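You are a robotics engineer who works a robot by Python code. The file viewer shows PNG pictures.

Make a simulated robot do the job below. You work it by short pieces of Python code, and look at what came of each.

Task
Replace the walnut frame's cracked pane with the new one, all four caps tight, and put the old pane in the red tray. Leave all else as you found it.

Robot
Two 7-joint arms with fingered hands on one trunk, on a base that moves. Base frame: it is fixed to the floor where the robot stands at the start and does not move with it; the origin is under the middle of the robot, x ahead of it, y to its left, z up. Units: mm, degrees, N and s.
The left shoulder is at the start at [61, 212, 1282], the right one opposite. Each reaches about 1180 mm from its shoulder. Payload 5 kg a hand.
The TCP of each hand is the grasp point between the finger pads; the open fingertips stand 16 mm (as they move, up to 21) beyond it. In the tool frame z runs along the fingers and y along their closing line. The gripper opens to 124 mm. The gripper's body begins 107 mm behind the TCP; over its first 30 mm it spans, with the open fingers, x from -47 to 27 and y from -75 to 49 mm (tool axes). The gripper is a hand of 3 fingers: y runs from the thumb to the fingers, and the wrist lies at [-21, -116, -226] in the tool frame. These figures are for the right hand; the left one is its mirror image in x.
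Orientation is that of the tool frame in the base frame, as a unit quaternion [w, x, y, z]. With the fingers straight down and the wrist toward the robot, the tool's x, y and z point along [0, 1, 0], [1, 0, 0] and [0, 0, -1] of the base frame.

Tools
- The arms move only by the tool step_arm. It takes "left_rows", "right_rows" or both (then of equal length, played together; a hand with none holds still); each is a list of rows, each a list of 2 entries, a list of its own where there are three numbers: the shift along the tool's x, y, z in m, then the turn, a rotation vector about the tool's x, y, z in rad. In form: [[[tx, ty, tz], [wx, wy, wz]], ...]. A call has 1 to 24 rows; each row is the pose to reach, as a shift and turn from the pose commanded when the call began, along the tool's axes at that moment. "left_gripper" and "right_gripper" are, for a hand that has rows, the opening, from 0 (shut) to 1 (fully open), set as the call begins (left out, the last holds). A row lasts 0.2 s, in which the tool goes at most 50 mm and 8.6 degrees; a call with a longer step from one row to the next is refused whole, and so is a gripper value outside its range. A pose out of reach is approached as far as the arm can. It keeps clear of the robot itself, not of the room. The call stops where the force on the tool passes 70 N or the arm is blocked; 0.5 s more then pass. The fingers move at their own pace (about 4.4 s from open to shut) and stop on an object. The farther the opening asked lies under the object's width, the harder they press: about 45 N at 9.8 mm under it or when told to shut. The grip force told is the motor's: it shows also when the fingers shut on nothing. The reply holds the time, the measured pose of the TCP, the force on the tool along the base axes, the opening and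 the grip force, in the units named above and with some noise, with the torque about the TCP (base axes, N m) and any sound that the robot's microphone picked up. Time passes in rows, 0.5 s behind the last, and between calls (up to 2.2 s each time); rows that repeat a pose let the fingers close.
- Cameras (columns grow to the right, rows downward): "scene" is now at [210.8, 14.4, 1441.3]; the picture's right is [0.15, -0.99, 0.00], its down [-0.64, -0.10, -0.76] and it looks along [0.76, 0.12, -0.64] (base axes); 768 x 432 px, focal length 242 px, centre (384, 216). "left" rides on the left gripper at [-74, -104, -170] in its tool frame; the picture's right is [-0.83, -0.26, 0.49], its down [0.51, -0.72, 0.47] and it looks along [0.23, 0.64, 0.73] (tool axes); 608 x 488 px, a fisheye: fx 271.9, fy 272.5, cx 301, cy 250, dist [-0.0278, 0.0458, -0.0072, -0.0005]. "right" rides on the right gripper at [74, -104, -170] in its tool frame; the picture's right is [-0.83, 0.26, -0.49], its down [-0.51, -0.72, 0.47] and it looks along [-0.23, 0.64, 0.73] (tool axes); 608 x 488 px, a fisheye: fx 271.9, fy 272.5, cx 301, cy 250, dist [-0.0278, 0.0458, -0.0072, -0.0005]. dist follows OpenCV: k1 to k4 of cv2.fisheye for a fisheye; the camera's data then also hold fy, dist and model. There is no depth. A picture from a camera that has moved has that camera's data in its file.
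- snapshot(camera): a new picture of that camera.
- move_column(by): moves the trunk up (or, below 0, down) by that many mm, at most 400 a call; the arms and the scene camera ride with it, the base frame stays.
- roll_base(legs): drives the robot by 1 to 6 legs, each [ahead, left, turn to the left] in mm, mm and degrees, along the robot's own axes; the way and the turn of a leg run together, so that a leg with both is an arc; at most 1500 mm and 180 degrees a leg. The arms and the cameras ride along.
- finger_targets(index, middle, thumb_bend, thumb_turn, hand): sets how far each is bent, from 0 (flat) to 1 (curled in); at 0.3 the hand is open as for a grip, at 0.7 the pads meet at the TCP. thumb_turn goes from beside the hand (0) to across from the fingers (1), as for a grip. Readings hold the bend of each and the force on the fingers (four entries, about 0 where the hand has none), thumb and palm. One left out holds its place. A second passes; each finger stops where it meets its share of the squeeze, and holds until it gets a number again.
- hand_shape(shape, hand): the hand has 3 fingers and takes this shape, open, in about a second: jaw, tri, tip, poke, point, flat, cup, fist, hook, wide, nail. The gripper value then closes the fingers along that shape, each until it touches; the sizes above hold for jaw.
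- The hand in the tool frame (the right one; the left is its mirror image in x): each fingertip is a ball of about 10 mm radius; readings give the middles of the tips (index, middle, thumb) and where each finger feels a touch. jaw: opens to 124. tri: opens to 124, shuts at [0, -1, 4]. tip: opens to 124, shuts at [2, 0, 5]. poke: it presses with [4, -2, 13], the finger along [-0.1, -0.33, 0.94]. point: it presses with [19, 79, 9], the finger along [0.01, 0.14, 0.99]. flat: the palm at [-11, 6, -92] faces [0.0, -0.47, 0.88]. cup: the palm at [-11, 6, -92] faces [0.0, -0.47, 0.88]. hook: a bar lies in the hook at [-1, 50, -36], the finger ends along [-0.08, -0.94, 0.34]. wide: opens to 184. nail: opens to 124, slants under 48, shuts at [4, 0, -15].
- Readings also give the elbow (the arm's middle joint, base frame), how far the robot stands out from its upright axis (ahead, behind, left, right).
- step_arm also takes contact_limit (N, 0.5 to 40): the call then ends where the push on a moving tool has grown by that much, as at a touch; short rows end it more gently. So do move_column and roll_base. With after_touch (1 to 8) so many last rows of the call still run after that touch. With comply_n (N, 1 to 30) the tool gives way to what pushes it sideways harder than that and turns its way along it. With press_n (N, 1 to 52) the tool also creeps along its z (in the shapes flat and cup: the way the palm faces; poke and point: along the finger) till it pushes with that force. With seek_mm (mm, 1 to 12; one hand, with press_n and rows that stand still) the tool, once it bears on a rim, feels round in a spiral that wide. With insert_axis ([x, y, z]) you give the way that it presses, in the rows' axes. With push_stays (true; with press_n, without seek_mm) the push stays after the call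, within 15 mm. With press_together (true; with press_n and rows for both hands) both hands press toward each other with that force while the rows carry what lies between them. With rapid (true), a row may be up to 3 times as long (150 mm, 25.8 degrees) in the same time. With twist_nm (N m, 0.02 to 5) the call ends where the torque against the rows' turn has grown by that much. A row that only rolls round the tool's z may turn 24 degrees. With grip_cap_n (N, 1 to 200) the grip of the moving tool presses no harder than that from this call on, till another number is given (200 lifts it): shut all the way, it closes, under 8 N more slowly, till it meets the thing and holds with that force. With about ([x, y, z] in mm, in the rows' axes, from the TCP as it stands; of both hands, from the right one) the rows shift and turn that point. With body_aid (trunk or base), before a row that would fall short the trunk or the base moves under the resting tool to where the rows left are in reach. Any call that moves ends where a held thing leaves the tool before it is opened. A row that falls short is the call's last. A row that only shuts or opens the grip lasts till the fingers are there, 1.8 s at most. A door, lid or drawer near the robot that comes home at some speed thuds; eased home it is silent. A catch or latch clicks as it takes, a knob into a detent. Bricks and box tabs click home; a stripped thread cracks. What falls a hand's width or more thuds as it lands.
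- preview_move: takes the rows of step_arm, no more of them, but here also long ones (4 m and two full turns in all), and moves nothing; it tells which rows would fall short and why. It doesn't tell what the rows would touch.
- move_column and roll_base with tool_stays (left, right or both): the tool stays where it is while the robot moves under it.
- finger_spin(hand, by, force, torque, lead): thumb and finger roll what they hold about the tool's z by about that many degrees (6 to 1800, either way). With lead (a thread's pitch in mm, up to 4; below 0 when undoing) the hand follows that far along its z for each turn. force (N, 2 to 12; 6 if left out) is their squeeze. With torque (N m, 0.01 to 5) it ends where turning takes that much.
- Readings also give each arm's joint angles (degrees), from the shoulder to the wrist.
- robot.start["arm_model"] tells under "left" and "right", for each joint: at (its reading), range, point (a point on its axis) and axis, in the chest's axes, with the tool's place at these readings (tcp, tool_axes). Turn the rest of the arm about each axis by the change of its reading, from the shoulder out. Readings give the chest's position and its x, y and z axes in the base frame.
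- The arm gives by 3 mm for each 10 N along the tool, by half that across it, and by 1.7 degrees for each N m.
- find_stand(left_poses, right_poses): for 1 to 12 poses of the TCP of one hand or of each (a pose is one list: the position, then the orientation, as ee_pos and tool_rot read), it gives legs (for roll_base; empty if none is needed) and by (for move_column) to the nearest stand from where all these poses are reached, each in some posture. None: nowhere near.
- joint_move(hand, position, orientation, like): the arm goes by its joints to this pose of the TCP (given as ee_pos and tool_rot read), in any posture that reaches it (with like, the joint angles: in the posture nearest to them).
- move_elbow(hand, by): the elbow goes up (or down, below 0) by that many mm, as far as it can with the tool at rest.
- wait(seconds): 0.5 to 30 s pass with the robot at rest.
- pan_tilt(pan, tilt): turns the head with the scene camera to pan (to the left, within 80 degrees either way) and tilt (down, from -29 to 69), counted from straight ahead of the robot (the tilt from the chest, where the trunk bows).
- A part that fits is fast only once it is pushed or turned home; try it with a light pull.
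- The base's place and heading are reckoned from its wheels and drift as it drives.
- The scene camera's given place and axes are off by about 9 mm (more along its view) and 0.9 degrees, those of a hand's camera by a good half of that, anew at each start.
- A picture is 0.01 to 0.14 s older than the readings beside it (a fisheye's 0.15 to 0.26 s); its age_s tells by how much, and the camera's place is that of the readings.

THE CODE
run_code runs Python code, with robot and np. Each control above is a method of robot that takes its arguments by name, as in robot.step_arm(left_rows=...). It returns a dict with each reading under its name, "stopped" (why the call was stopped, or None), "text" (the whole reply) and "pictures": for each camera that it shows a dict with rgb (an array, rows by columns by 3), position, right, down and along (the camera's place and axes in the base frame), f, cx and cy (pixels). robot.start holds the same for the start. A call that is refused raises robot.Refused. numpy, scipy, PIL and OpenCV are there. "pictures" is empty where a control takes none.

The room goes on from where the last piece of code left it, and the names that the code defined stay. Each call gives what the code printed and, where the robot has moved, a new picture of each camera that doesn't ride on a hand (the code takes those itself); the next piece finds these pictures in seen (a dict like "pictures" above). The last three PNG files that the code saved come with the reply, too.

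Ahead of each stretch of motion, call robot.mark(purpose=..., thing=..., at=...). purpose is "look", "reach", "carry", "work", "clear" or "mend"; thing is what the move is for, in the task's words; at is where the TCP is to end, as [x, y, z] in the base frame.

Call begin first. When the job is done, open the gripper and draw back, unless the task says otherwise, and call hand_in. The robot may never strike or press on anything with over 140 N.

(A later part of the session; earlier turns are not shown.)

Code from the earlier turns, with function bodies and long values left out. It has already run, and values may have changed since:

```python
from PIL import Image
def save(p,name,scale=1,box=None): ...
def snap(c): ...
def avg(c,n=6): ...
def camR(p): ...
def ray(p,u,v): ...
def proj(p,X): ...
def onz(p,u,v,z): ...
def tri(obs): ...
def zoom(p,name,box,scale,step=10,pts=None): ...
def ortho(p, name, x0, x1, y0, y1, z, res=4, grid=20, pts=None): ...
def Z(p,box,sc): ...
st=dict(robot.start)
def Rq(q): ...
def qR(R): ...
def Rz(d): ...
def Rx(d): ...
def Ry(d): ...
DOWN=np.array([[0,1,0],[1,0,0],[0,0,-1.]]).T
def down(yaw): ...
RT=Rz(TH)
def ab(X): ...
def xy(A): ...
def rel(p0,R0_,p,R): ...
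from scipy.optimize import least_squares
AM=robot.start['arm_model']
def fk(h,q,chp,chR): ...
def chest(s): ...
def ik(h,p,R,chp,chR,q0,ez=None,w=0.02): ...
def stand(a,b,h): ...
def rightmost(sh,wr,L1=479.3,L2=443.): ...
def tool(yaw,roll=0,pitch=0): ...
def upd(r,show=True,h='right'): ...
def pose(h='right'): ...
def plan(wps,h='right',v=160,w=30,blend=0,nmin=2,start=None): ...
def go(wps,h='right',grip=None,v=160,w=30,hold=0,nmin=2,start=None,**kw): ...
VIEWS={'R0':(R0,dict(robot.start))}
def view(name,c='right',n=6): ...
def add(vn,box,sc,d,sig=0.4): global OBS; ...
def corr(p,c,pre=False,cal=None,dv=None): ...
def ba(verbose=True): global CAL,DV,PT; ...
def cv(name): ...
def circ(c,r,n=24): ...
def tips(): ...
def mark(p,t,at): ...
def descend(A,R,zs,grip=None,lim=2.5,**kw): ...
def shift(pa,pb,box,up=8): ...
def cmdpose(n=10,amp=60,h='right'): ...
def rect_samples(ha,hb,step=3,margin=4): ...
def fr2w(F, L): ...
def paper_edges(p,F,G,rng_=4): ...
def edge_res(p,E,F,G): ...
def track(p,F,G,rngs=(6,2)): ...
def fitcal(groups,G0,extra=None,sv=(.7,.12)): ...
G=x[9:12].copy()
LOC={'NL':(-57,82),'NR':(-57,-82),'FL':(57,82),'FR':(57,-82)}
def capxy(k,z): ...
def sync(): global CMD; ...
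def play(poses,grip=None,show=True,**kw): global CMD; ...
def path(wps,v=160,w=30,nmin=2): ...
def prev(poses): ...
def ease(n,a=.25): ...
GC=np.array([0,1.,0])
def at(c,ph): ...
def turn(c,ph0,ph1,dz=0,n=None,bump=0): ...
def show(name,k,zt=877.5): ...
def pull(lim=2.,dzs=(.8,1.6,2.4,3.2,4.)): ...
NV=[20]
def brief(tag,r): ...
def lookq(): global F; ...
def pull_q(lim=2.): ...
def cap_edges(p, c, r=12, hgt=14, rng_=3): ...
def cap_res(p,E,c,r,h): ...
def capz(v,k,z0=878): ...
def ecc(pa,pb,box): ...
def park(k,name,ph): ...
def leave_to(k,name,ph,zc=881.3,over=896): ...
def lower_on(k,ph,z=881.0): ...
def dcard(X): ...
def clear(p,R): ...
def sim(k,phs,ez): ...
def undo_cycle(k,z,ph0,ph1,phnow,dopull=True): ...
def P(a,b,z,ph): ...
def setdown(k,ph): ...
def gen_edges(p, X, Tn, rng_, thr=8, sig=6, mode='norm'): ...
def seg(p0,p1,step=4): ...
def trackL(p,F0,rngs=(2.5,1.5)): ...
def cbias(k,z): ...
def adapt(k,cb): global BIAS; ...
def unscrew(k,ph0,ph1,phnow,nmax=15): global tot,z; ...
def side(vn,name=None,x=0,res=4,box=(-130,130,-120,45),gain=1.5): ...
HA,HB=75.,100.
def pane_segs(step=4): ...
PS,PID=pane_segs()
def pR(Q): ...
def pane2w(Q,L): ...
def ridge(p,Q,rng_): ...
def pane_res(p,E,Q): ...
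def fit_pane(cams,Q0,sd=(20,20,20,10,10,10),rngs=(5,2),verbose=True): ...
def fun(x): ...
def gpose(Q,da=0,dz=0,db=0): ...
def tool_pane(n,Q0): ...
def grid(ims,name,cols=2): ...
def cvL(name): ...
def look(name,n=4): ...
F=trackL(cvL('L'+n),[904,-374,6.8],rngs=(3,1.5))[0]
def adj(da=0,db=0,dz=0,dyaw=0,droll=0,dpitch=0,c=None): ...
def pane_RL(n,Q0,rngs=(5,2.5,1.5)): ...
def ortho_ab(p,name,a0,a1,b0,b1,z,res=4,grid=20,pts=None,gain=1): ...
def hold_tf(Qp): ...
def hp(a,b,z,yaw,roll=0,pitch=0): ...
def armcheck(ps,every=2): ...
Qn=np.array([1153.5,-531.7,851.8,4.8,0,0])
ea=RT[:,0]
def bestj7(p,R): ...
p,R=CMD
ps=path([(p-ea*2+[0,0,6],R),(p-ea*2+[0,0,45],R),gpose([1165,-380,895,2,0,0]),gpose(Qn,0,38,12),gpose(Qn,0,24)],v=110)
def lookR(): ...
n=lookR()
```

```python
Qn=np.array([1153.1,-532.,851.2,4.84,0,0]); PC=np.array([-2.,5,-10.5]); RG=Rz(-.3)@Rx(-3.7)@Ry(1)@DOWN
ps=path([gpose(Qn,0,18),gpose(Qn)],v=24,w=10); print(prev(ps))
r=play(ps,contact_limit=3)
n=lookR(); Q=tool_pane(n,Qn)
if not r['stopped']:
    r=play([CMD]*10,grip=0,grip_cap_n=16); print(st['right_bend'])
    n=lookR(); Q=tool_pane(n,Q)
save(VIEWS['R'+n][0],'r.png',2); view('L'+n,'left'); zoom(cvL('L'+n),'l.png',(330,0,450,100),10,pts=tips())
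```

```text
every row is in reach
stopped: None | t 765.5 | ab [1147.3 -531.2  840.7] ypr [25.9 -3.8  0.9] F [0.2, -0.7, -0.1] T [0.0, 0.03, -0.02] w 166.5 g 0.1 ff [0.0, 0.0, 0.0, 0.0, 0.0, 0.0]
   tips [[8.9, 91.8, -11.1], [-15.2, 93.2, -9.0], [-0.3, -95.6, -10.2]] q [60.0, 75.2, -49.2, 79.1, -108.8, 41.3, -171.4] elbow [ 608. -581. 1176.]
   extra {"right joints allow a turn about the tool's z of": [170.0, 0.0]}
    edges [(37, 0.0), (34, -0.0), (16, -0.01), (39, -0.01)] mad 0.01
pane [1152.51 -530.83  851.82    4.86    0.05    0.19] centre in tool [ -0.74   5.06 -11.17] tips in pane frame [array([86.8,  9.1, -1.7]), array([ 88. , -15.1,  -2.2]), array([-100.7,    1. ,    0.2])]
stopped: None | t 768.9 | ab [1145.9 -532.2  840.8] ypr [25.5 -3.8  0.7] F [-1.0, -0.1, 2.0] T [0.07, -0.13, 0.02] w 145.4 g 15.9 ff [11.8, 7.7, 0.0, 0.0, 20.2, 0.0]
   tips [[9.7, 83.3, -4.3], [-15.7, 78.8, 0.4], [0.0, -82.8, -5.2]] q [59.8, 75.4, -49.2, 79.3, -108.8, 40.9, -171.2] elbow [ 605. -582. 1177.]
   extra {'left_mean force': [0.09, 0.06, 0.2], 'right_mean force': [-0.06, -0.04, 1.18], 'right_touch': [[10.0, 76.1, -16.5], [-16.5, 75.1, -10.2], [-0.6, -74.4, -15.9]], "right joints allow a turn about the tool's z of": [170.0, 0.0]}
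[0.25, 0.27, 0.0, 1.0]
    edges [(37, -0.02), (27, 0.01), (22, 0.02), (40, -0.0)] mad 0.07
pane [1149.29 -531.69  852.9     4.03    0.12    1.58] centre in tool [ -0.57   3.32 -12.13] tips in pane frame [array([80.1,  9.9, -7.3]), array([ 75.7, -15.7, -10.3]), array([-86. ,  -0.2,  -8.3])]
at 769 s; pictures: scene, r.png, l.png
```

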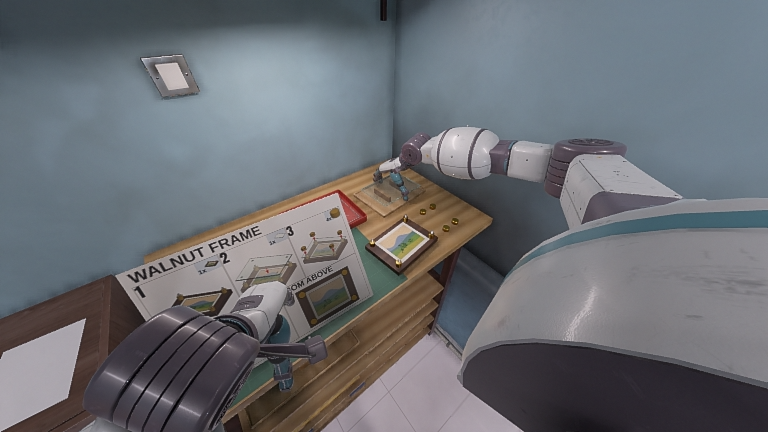

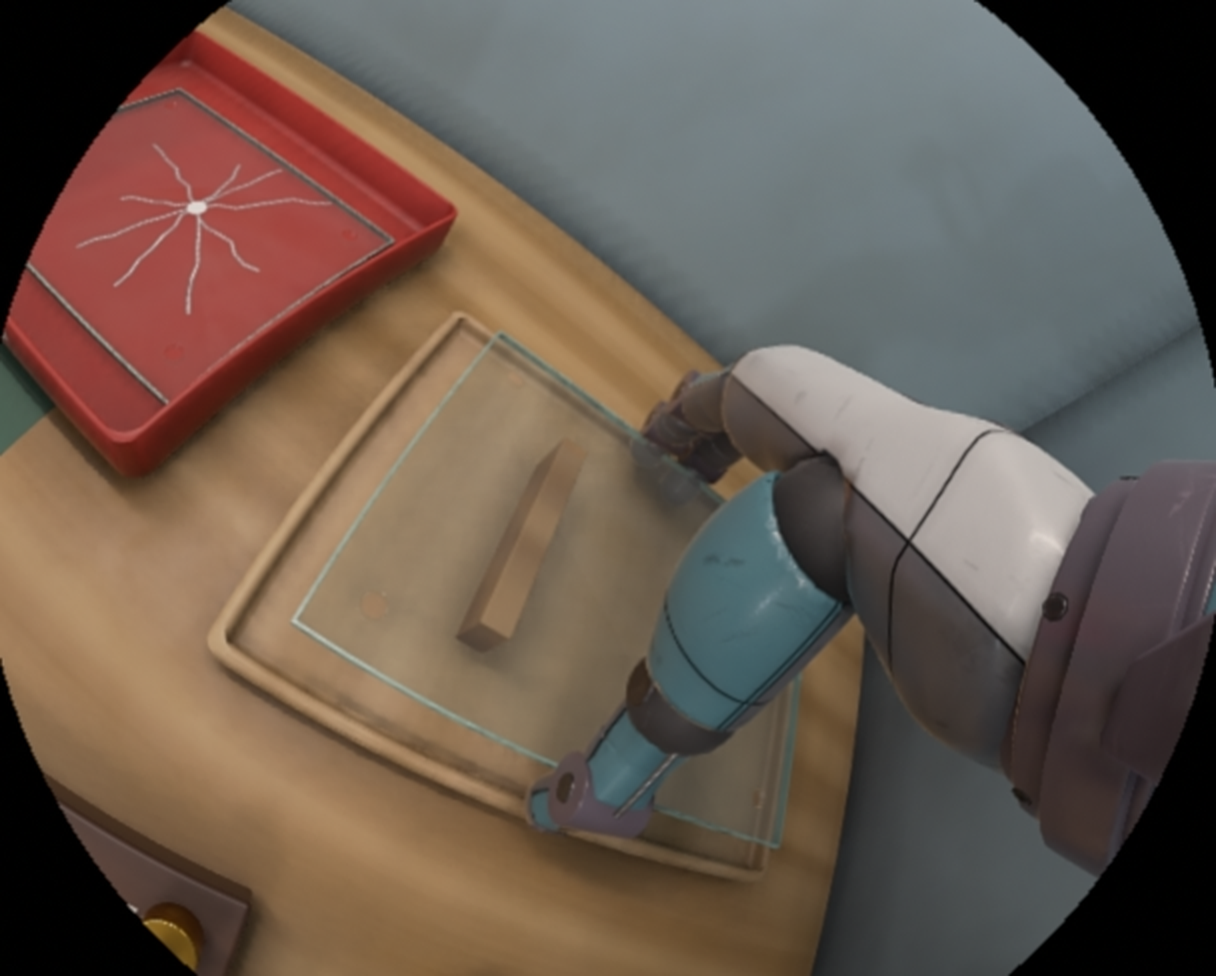

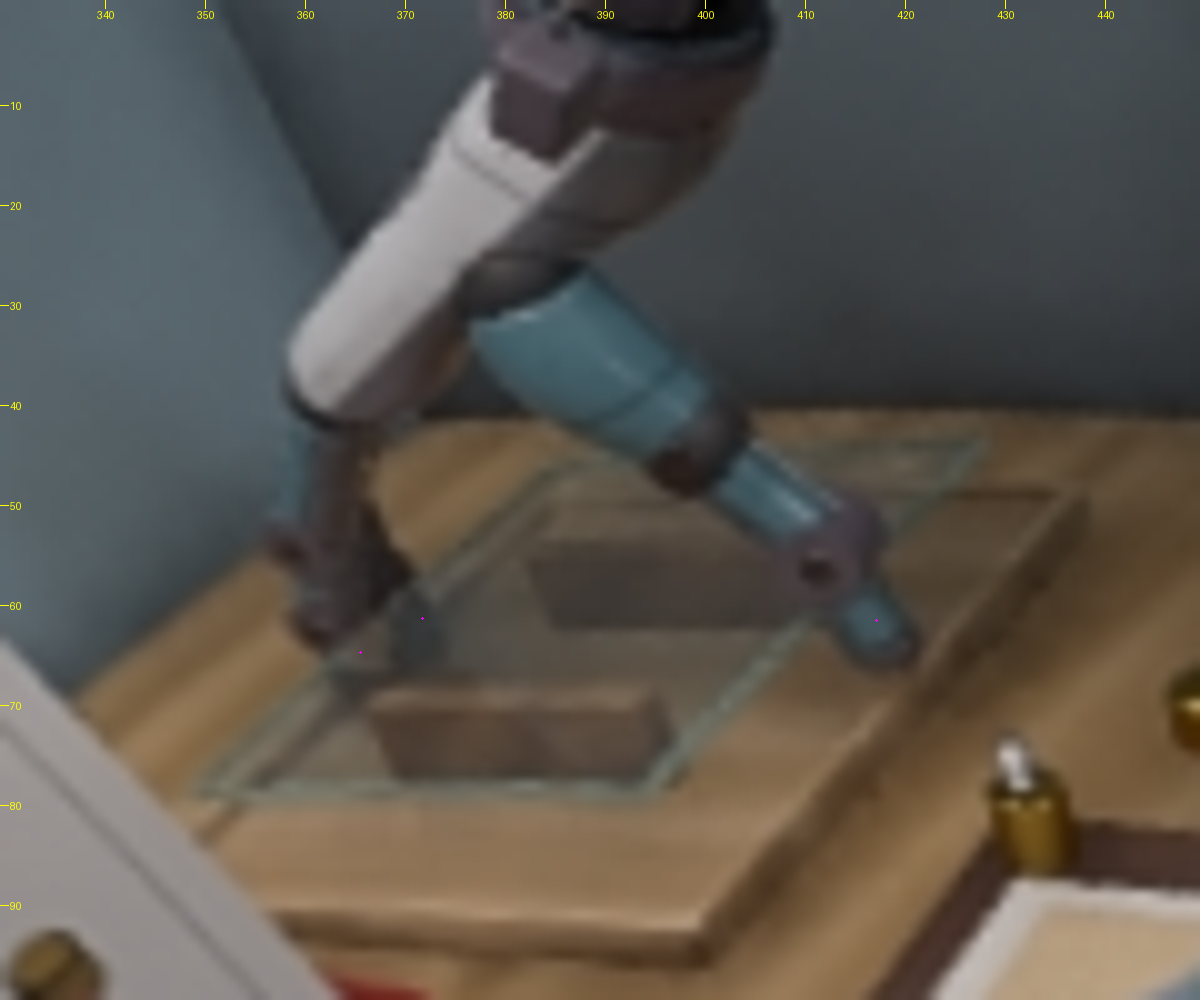

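```python
mark('carry','new pane',xy([F[0],F[1],850]))
p,R=CMD
ps=path([(p+[0,0,14],R)],v=12); print(prev(ps))
r=play(ps+[ps[-1]]*2)
n=lookR(); Q=fit_pane([cv('R'+n)],Q+[0,0,14,0,0,0],rngs=(6,3,1.5))[0]; print(Q,hold_tf(Q)[0]); save(VIEWS['R'+n][0],'r.png',2)
```

```text
every row is in reach
stopped: None | t 771.0 | ab [1145.9 -529.1  854.6] ypr [25.7 -3.9  1.1] F [0.4, -0.1, -1.0] T [0.0, 0.02, 0.0] w 144.8 g 15.9 ff [12.0, 7.8, 0.1, 0.1, 20.3, 0.1]
   tips [[9.0, 83.1, -3.7], [-15.1, 78.3, 1.3], [0.5, -83.7, -4.6]] q [60.5, 75.9, -48.8, 80.1, -108.6, 42.4, -171.2] elbow [ 604. -582. 1183.]
   extra {'left_mean force': [0.23, 0.21, 0.14], 'right_mean force': [-0.31, 0.21, -1.33], 'right_touch': [[10.0, 75.2, -14.6], [-14.7, 74.8, -9.9], [0.4, -75.3, -16.0]], "right joints allow a turn about the tool's z of": [180.0, 0.0]}
    edges [(37, -0.0), (27, 0.0), (21, -0.01), (40, -0.0)] mad 0.01
[1147.94 -531.03  865.79    4.27   -2.92    1.96] [ -2.85   1.7  -11.05]
at 771 s; pictures: scene, r.png
```

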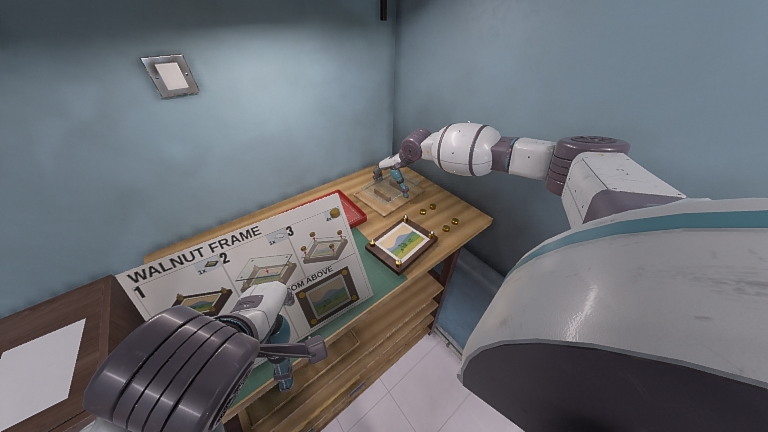

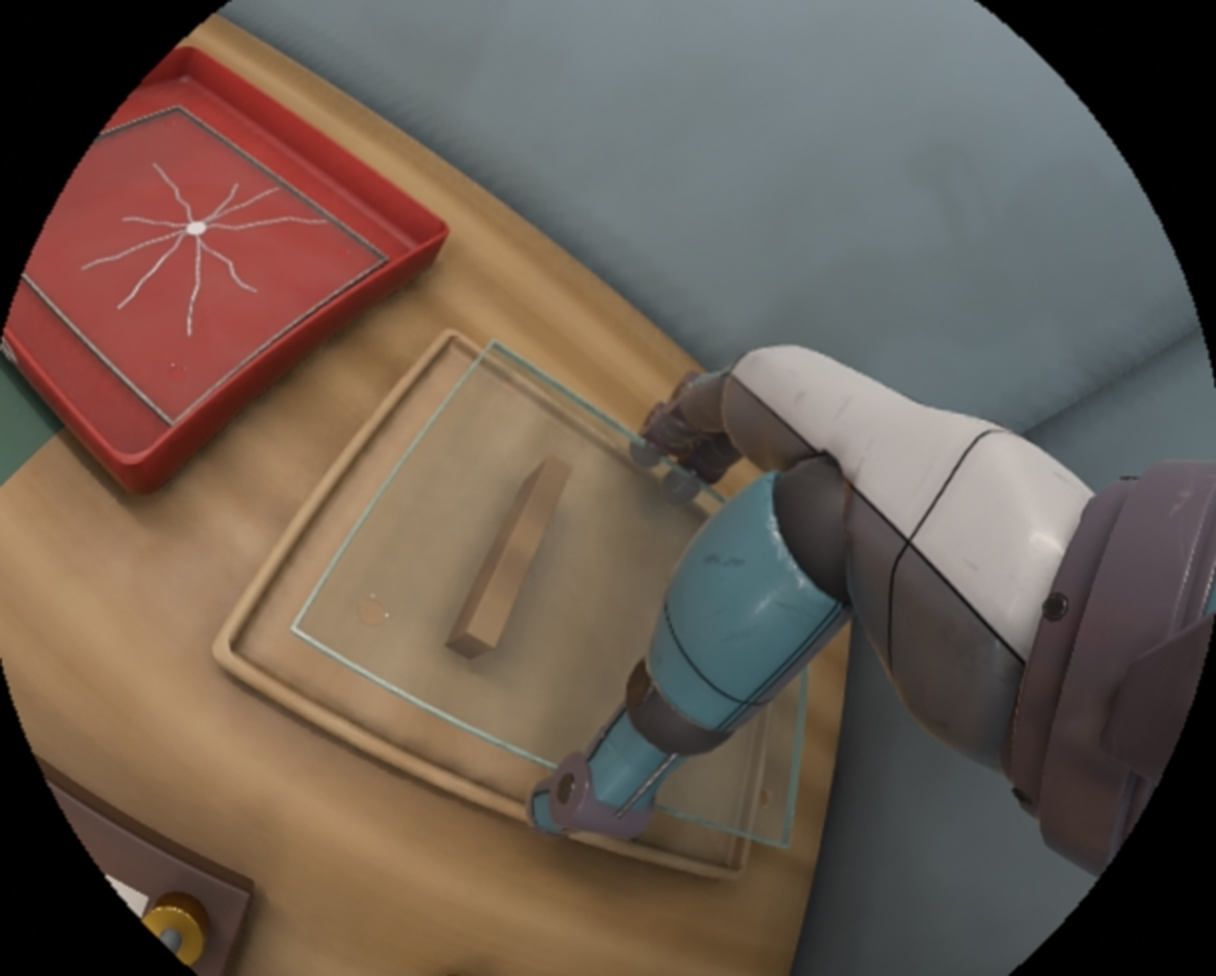

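```python
HT=hold_tf(Q); Qs=Q.copy()
ps=path([hp(Q[0]-4,Q[1]+4,892,Q[3],Q[4],Q[5]),hp(1080,-470,918,5,-1.5,1),hp(F[0]+25,F[1]-12,914,F[2],0,0),hp(F[0]+1,F[1]-2,886,F[2],0,0)],v=120)
print(len(ps),prev(ps)); r=play(ps+[ps[-1]]*2)
n=lookq(); Qr,Ql=pane_RL(n,np.array([F[0]+1,F[1]-2,886,F[2],0,0]))
zoom(cvL('L'+n),'l.png',(350,20,530,170),7,pts=tips()); save(VIEWS['R'+n][0],'r.png',2)
```

```text
18 every row is in reach
stopped: None | t 775.1 | ab [ 900.3 -373.3  876. ] ypr [28.2 -0.9 -0.7] F [-0.1, -0.8, -1.2] T [-0.01, -0.01, -0.03] w 144.7 g 15.9 ff [13.7, 8.1, 0.0, 0.0, 22.4, 0.0]
   tips [[9.0, 83.1, -3.7], [-15.0, 77.3, 1.8], [-0.4, -83.0, -5.4]] q [54.2, 101.3, -65.2, 127.2, -144.8, 32.5, -115.5] elbow [ 484. -622. 1345.]
   extra {'left_mean force': [0.26, -0.09, 0.25], 'right_mean force': [0.16, -0.67, -0.91], 'right_touch': [[9.5, 74.9, -15.5], [-14.6, 75.1, -10.4], [0.1, -75.7, -16.0]], "right joints allow a turn about the tool's z of": [320.0, -20.0]}
127 frame R [ 904.23 -377.37    6.93] 99 0.11  L [ 903.02 -373.44    6.68] 179 0.19
    edges [(33, -0.01), (26, -0.08), (21, 0.07), (39, -0.02)] mad 0.09
pane R [ 901.14 -373.52  888.66    6.89    1.09    0.71] L [ 902.42 -373.41  884.5     6.75    0.67    0.31] centre in tool [ -0.49   0.98 -12.64]
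at 775 s; pictures: scene, l.png, r.png
```

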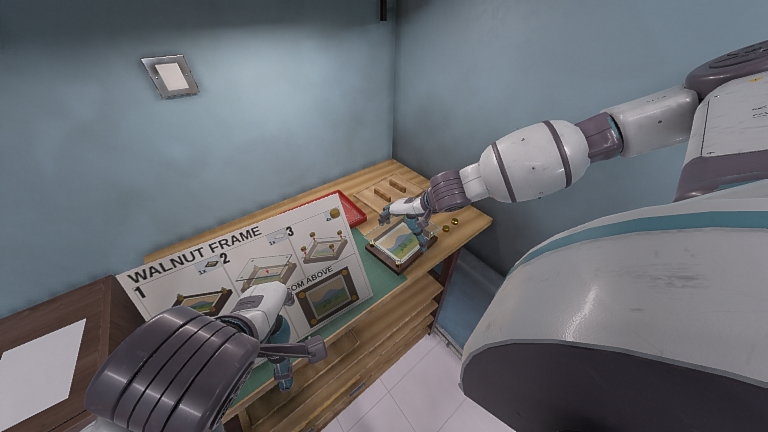

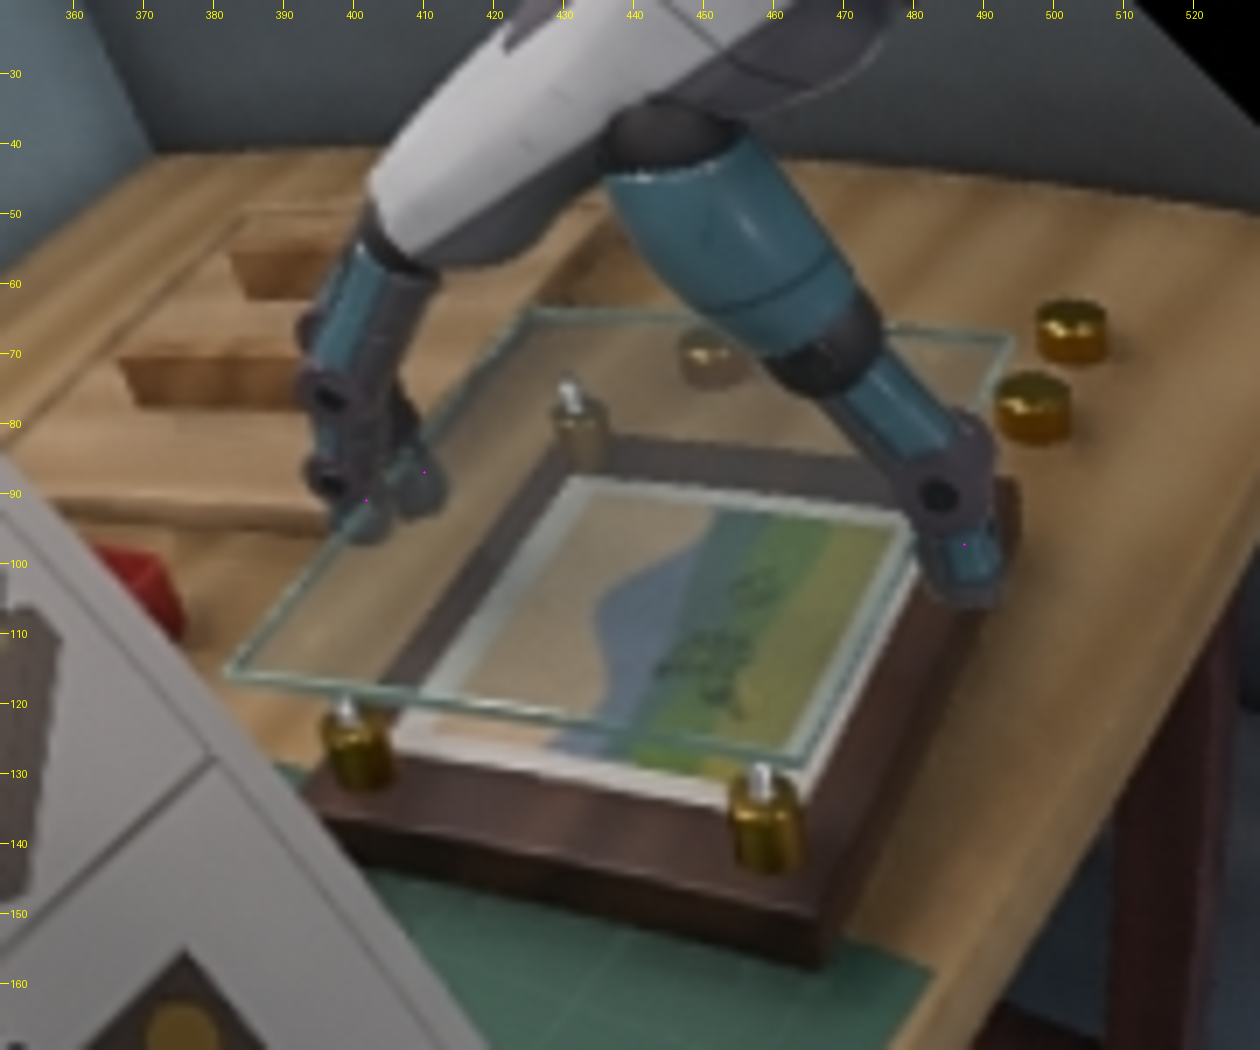

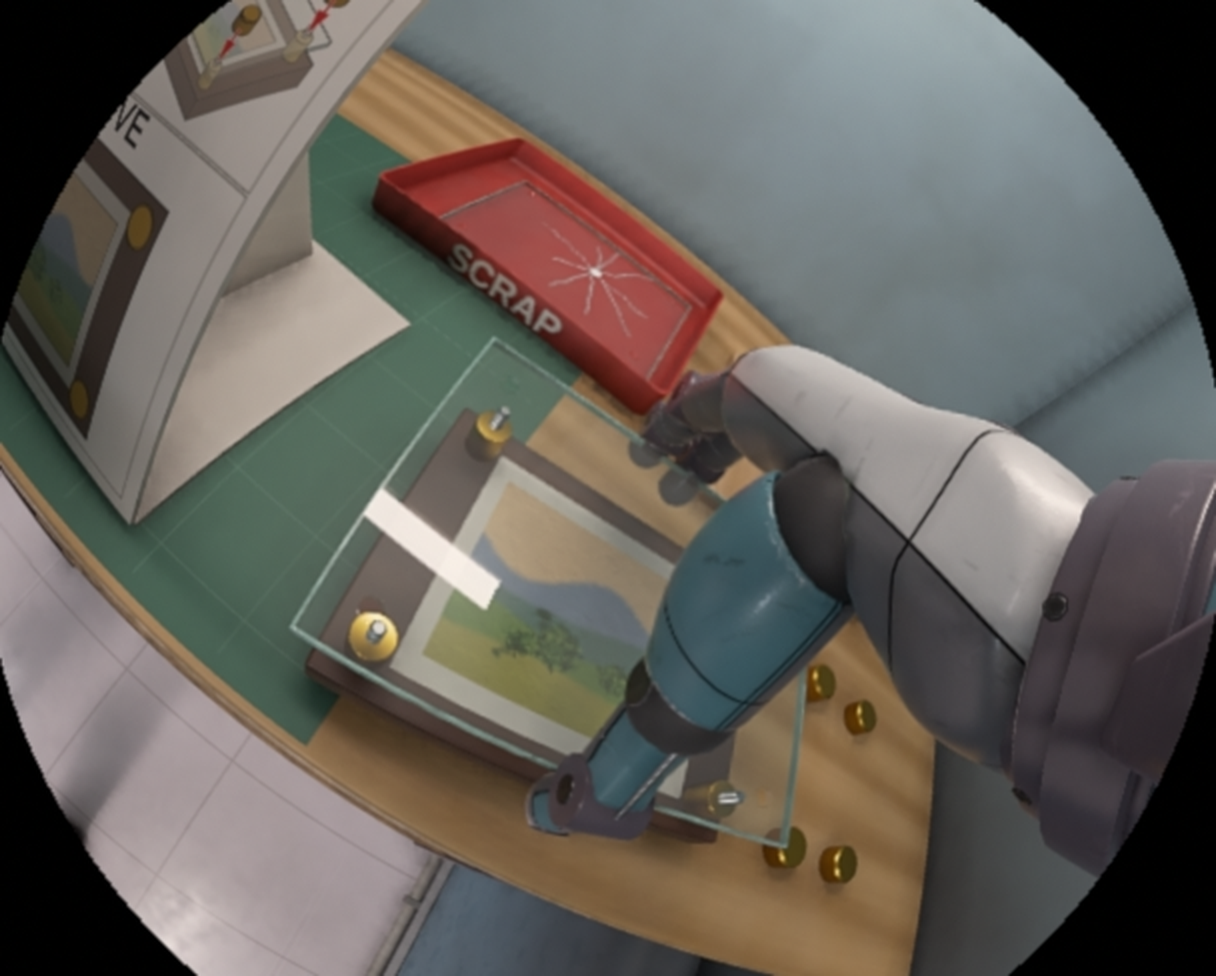

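```python
TC=np.linspace(0,2*np.pi,28,endpoint=False)
def stand_pts(f,k,r=9.,z=859.5): return fr2w(f,np.c_[LOC[k][0]+r*np.cos(TC),LOC[k][1]+r*np.sin(TC),np.full(len(TC),z)])
def joint(n,Q0,ks=('NL','FL'),rs=9.,verbose=True,withpane=True):
    raw=VIEWS['R'+n][0]; pl=cvL('L'+n); fr,Ep,_=track(cv('R'+n),F,G)
    # start: move the camera so that its frame fit coincides with F
    D=Rz(F[2]-fr[2]); base=dict(cv('R'+n)); base['position']=D@(base['position']-xy([fr[0],fr[1],0]))+xy([F[0],F[1],0])
    for k in ['right','down','along']: base[k]=D@base[k]
    z6={'R':np.zeros(6)}; cam=lambda d:corr(base,'R',False,z6,d)
    x=np.r_[np.zeros(6),Q0,rs,0.]
    for rg in (4,2,1.5):
        p=cam(x[:6]); Ep=paper_edges(p,F,G,2)
        Es={k:gen_edges(p,stand_pts(F,k,x[12]),np.roll(stand_pts(F,k),-1,0)-np.roll(stand_pts(F,k),1,0),min(rg,2)) for k in ks}
        Er=ridge(p,x[6:12],rg);El=ridge(pl,x[6:12],min(rg,2.5))
        def pr(p,E,Qq,e):
            L=PS[E[:,0].astype(int),:3]*[1+e/HA,1+e/HB,1]; return ((proj(p,pane2w(Qq,L))-E[:,1:3])*E[:,3:5]).sum(1)
        def f(x):
            p=cam(x[:6]); r=[edge_res(p,Ep,F,G),pr(p,Er,x[6:12],x[13]),pr(pl,El,x[6:12],x[13])]
            for k,E in Es.items():
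                if len(E): r.append(((proj(p,stand_pts(F,k,x[12])[E[:,0].astype(int)])-E[:,1:3])*E[:,3:5]).sum(1))
            return np.concatenate(r+[np.tile(x[:6]/[3,3,3,.4,.4,.4]*.15,16)])
        s=least_squares(f,x,loss='cauchy',f_scale=.5 if rg<3 else 1.5); x=s.x
    Qq=x[6:12]; off={k:(ab(pane2w(Qq,[*LOC[k],0]))-ab(capxy(k,0))).round(1) for k in LOC}
    if verbose: print('cam',x[:6],'pane',Qq,'r',x[12:],'mad',np.median(np.abs(s.fun)).round(2),'\n  holes-studs',off)
    return Qq,cam(x[:6])
def corners(p,Qq,name):
    ims=[]
    for k in ('NL','FL','NR'):
        c=ab(capxy(k,0)); h=ab(pane2w(Qq,[*LOC[k],0]))
        ims.append(ortho_ab(p,None,c[0]-22,c[0]+22,c[1]-22,c[1]+22,h[2],10,10,pts=circ(h,4.5,16),gain=1.3))
    for k in ('NL','FL','NR'):
        c=ab(capxy(k,0)); ims.append(ortho_ab(p,None,c[0]-22,c[0]+22,c[1]-22,c[1]+22,ZST,10,10,pts=circ(c,2.5,12),gain=1.1))
    grid(ims,name,3)
ZST=872.
Qj,pc=joint(n,np.array([902,-372,886,6.8,.8,.4])); corners(pc,Qj,'a.png')
```

```text
cam [-0.98  1.08  0.98  0.21  0.14  0.03] pane [ 899.87 -369.29  887.66    6.64    0.87    0.43] r [ 8.58 -0.32] mad 0.08 
  holes-studs {'NL': array([ -3.1,   4.2, 889.3]), 'NR': array([ -3.2,   4.2, 886.8]), 'FL': array([ -3.1,   4.1, 888.5]), 'FR': array([ -3.2,   4.1, 886. ])}
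at 775 s; pictures: a.png
```

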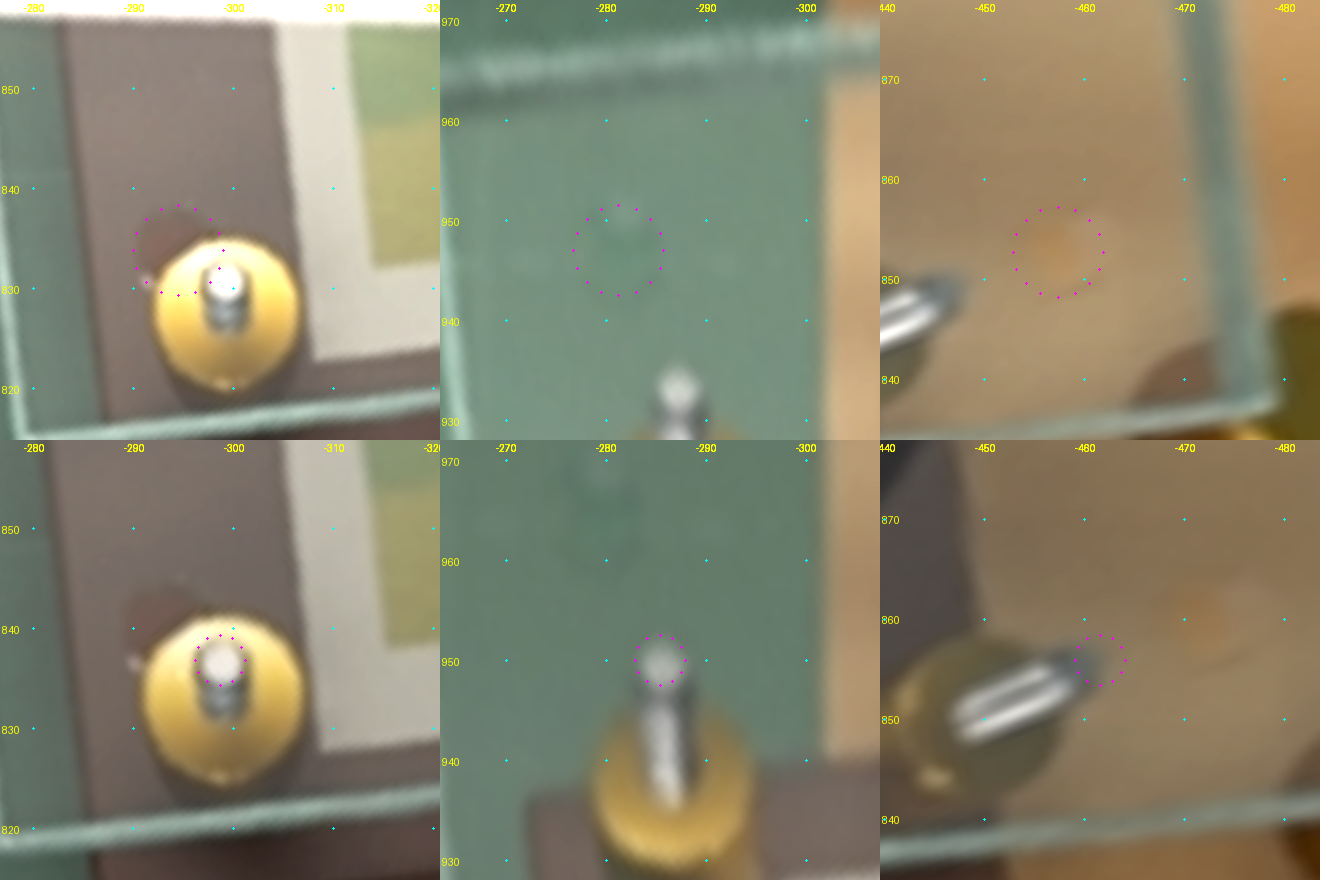

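```python
import inspect
print(Qj, GC, ab(CMD[0]), ab(pose()[0]), ZST)
```

```text
[ 899.87 -369.29  887.66    6.64    0.87    0.43] [0. 1. 0.] [ 902.38 -372.85  874.88] [ 900.28 -373.33  876.  ] 872.0
at 775 s; pictures: none, as the robot has not moved
```

```python
Q=Qj.copy()
tg=adj(2.6,-4.5,-11.3,0.0,-.85,-.4)
mark('carry','new pane',tg[0]-[0,0,15])
r=play(path([tg],v=25,nmin=4),contact_limit=3,show=False); brief('adj',r)
n=lookq(); Q0=Q+[3.1,-4.2,-11.3,0,-.85,-.4]
Qj,pc=joint(n,Q0); corners(pc,Qj,'a.png')
```

```text
adj - | [ 906.2 -377.2  863.1] ph 6.8 [-1.5 -1. ] F [0.1, 0.4, -1.7] Tz 0.03 w 143.6 ff [12.0, 7.2, 19.5] tz [-13.8, -9.7, -16.0] el [ 492. -619. 1336.] 
128 frame R [ 904.08 -377.1     6.87] 101 0.18  L [ 903.06 -373.6     6.7 ] 174 0.16
cam [ 0.57 -0.52 -1.65 -0.    0.01 -0.  ] pane [ 902.28 -373.11  878.02    6.56    0.03   -0.14] r [ 8.65 -0.61] mad 0.09 
  holes-studs {'NL': array([ -0.6,   0.6, 877.9]), 'NR': array([ -1. ,   0.6, 877.8]), 'FL': array([ -0.6,   0.4, 878.2]), 'FR': array([ -1. ,   0.3, 878.1])}
at 776 s; pictures: scene, a.png
```

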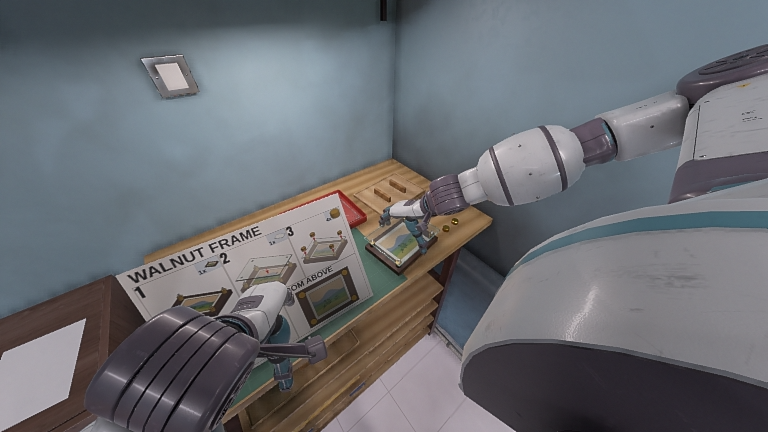

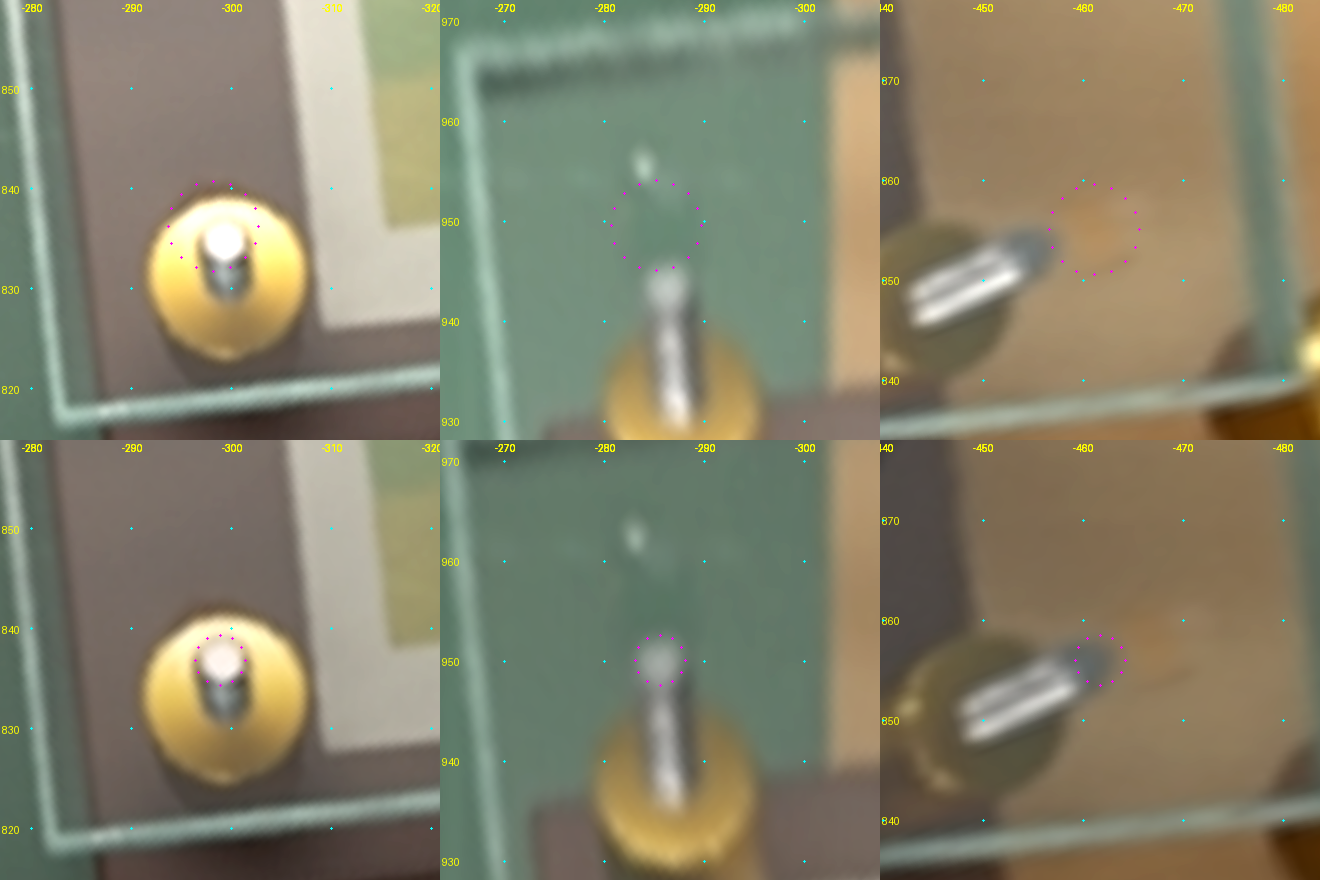

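```python
Q=Qj.copy()
ps=[adj(.6*min(1,d/3),-.55*min(1,d/3),-d,.12*min(1,d/3)) for d in (1,2.5,4,5.5,7,8.5,10,11.5,13,14,15,16,17,18)]
r=play(ps,contact_limit=2.5,show=False); brief('down',r)
n=lookq(); Q0=Q+[.7,-.5,pose()[0][2]-863.1,0.12,0,0]
Qj,pc=joint(n,Q0); corners(pc,Qj,'a.png')
save(VIEWS['R'+n][0],'b.png') if False else Image.fromarray(VIEWS['R'+n][0]['rgb']).resize((1216,976),Image.BICUBIC).save('b.png')
```

```text
down stopped in row 13 (right hand): the force on the tool changed by as much as was asked; the | [ 905.9 -377.7  850.6] ph 6.8 [-1.6 -1.2] F [-0.2, -0.3, 0.0] Tz 0.01 w 144.1 ff [11.9, 8.8, 19.3] tz [-13.8, -6.7, -16.0] el [ 496. -618. 1326.] 
129 frame R [ 904.52 -377.24    6.87] 103 0.08  L [ 902.98 -373.65    6.85] 165 0.19
cam [ 0.25  0.36 -0.    0.09 -0.07  0.1 ] pane [ 903.2  -374.19  861.54    6.47    0.08   -0.26] r [ 8.64 -0.25] mad 0.09 
  holes-studs {'NL': array([  0.7,  -0.1, 861.4]), 'NR': array([ -0.4,  -0.2, 861.2]), 'FL': array([  0.8,  -0.9, 861.9]), 'FR': array([ -0.3,  -1. , 861.7])}
at 779 s; pictures: scene, a.png, b.png
```

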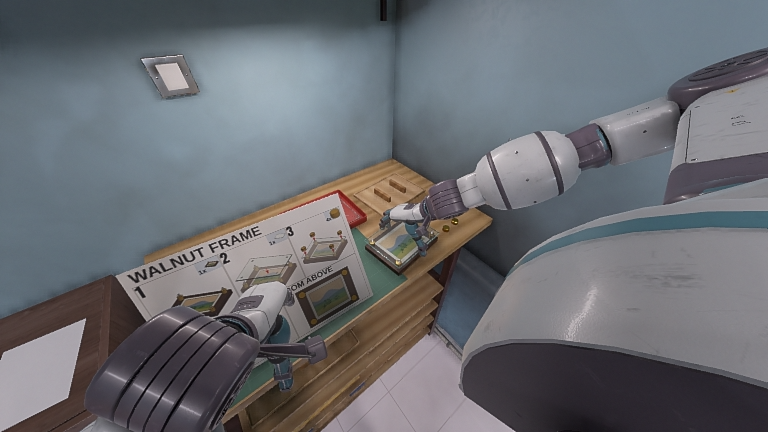

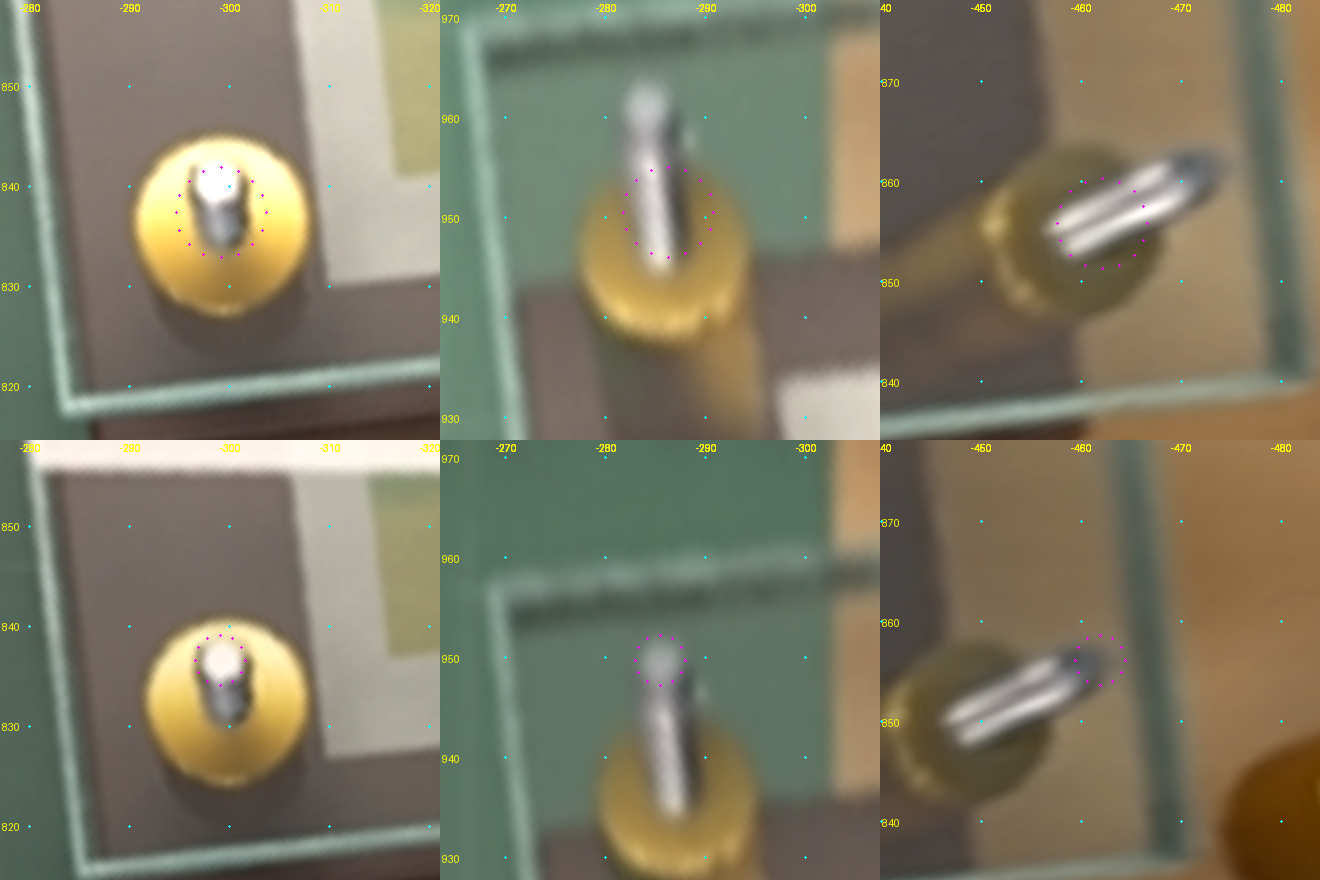

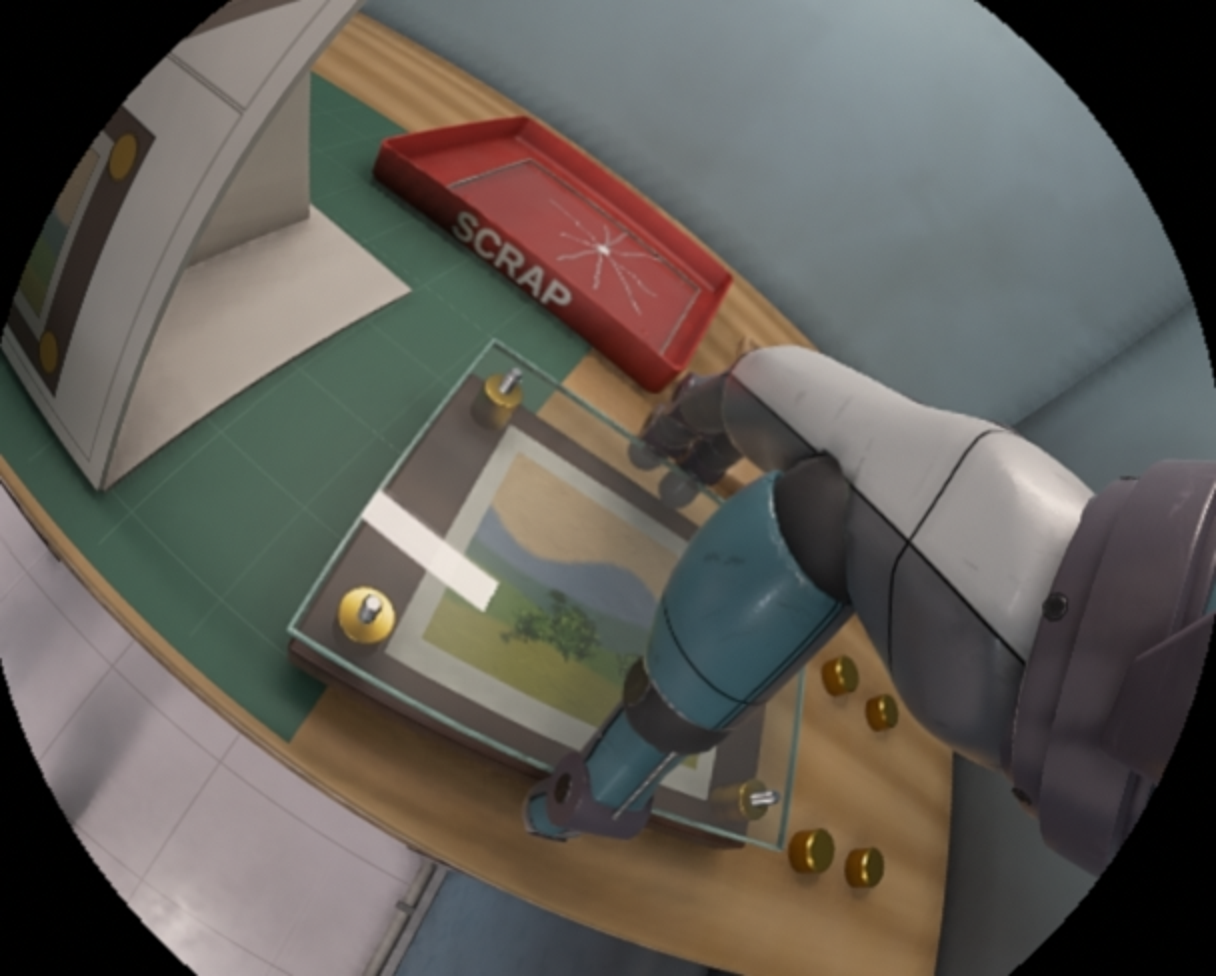

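```python
ks=[k for k in VIEWS if k[0]=='R' and k[1:].isdigit() and int(k[1:])>=121]
print(ks)
grid([Image.fromarray(VIEWS[k][0]['rgb']) for k in ks[-9:]],'a.png',3)
Image.fromarray(VIEWS['L'+n][0]['rgb']).resize((1216,976),Image.BICUBIC).save('b.png')
```

```text
['R121', 'R122', 'R123', 'R124', 'R125', 'R126', 'R127', 'R128', 'R129']
at 779 s; pictures: a.png, b.png
```

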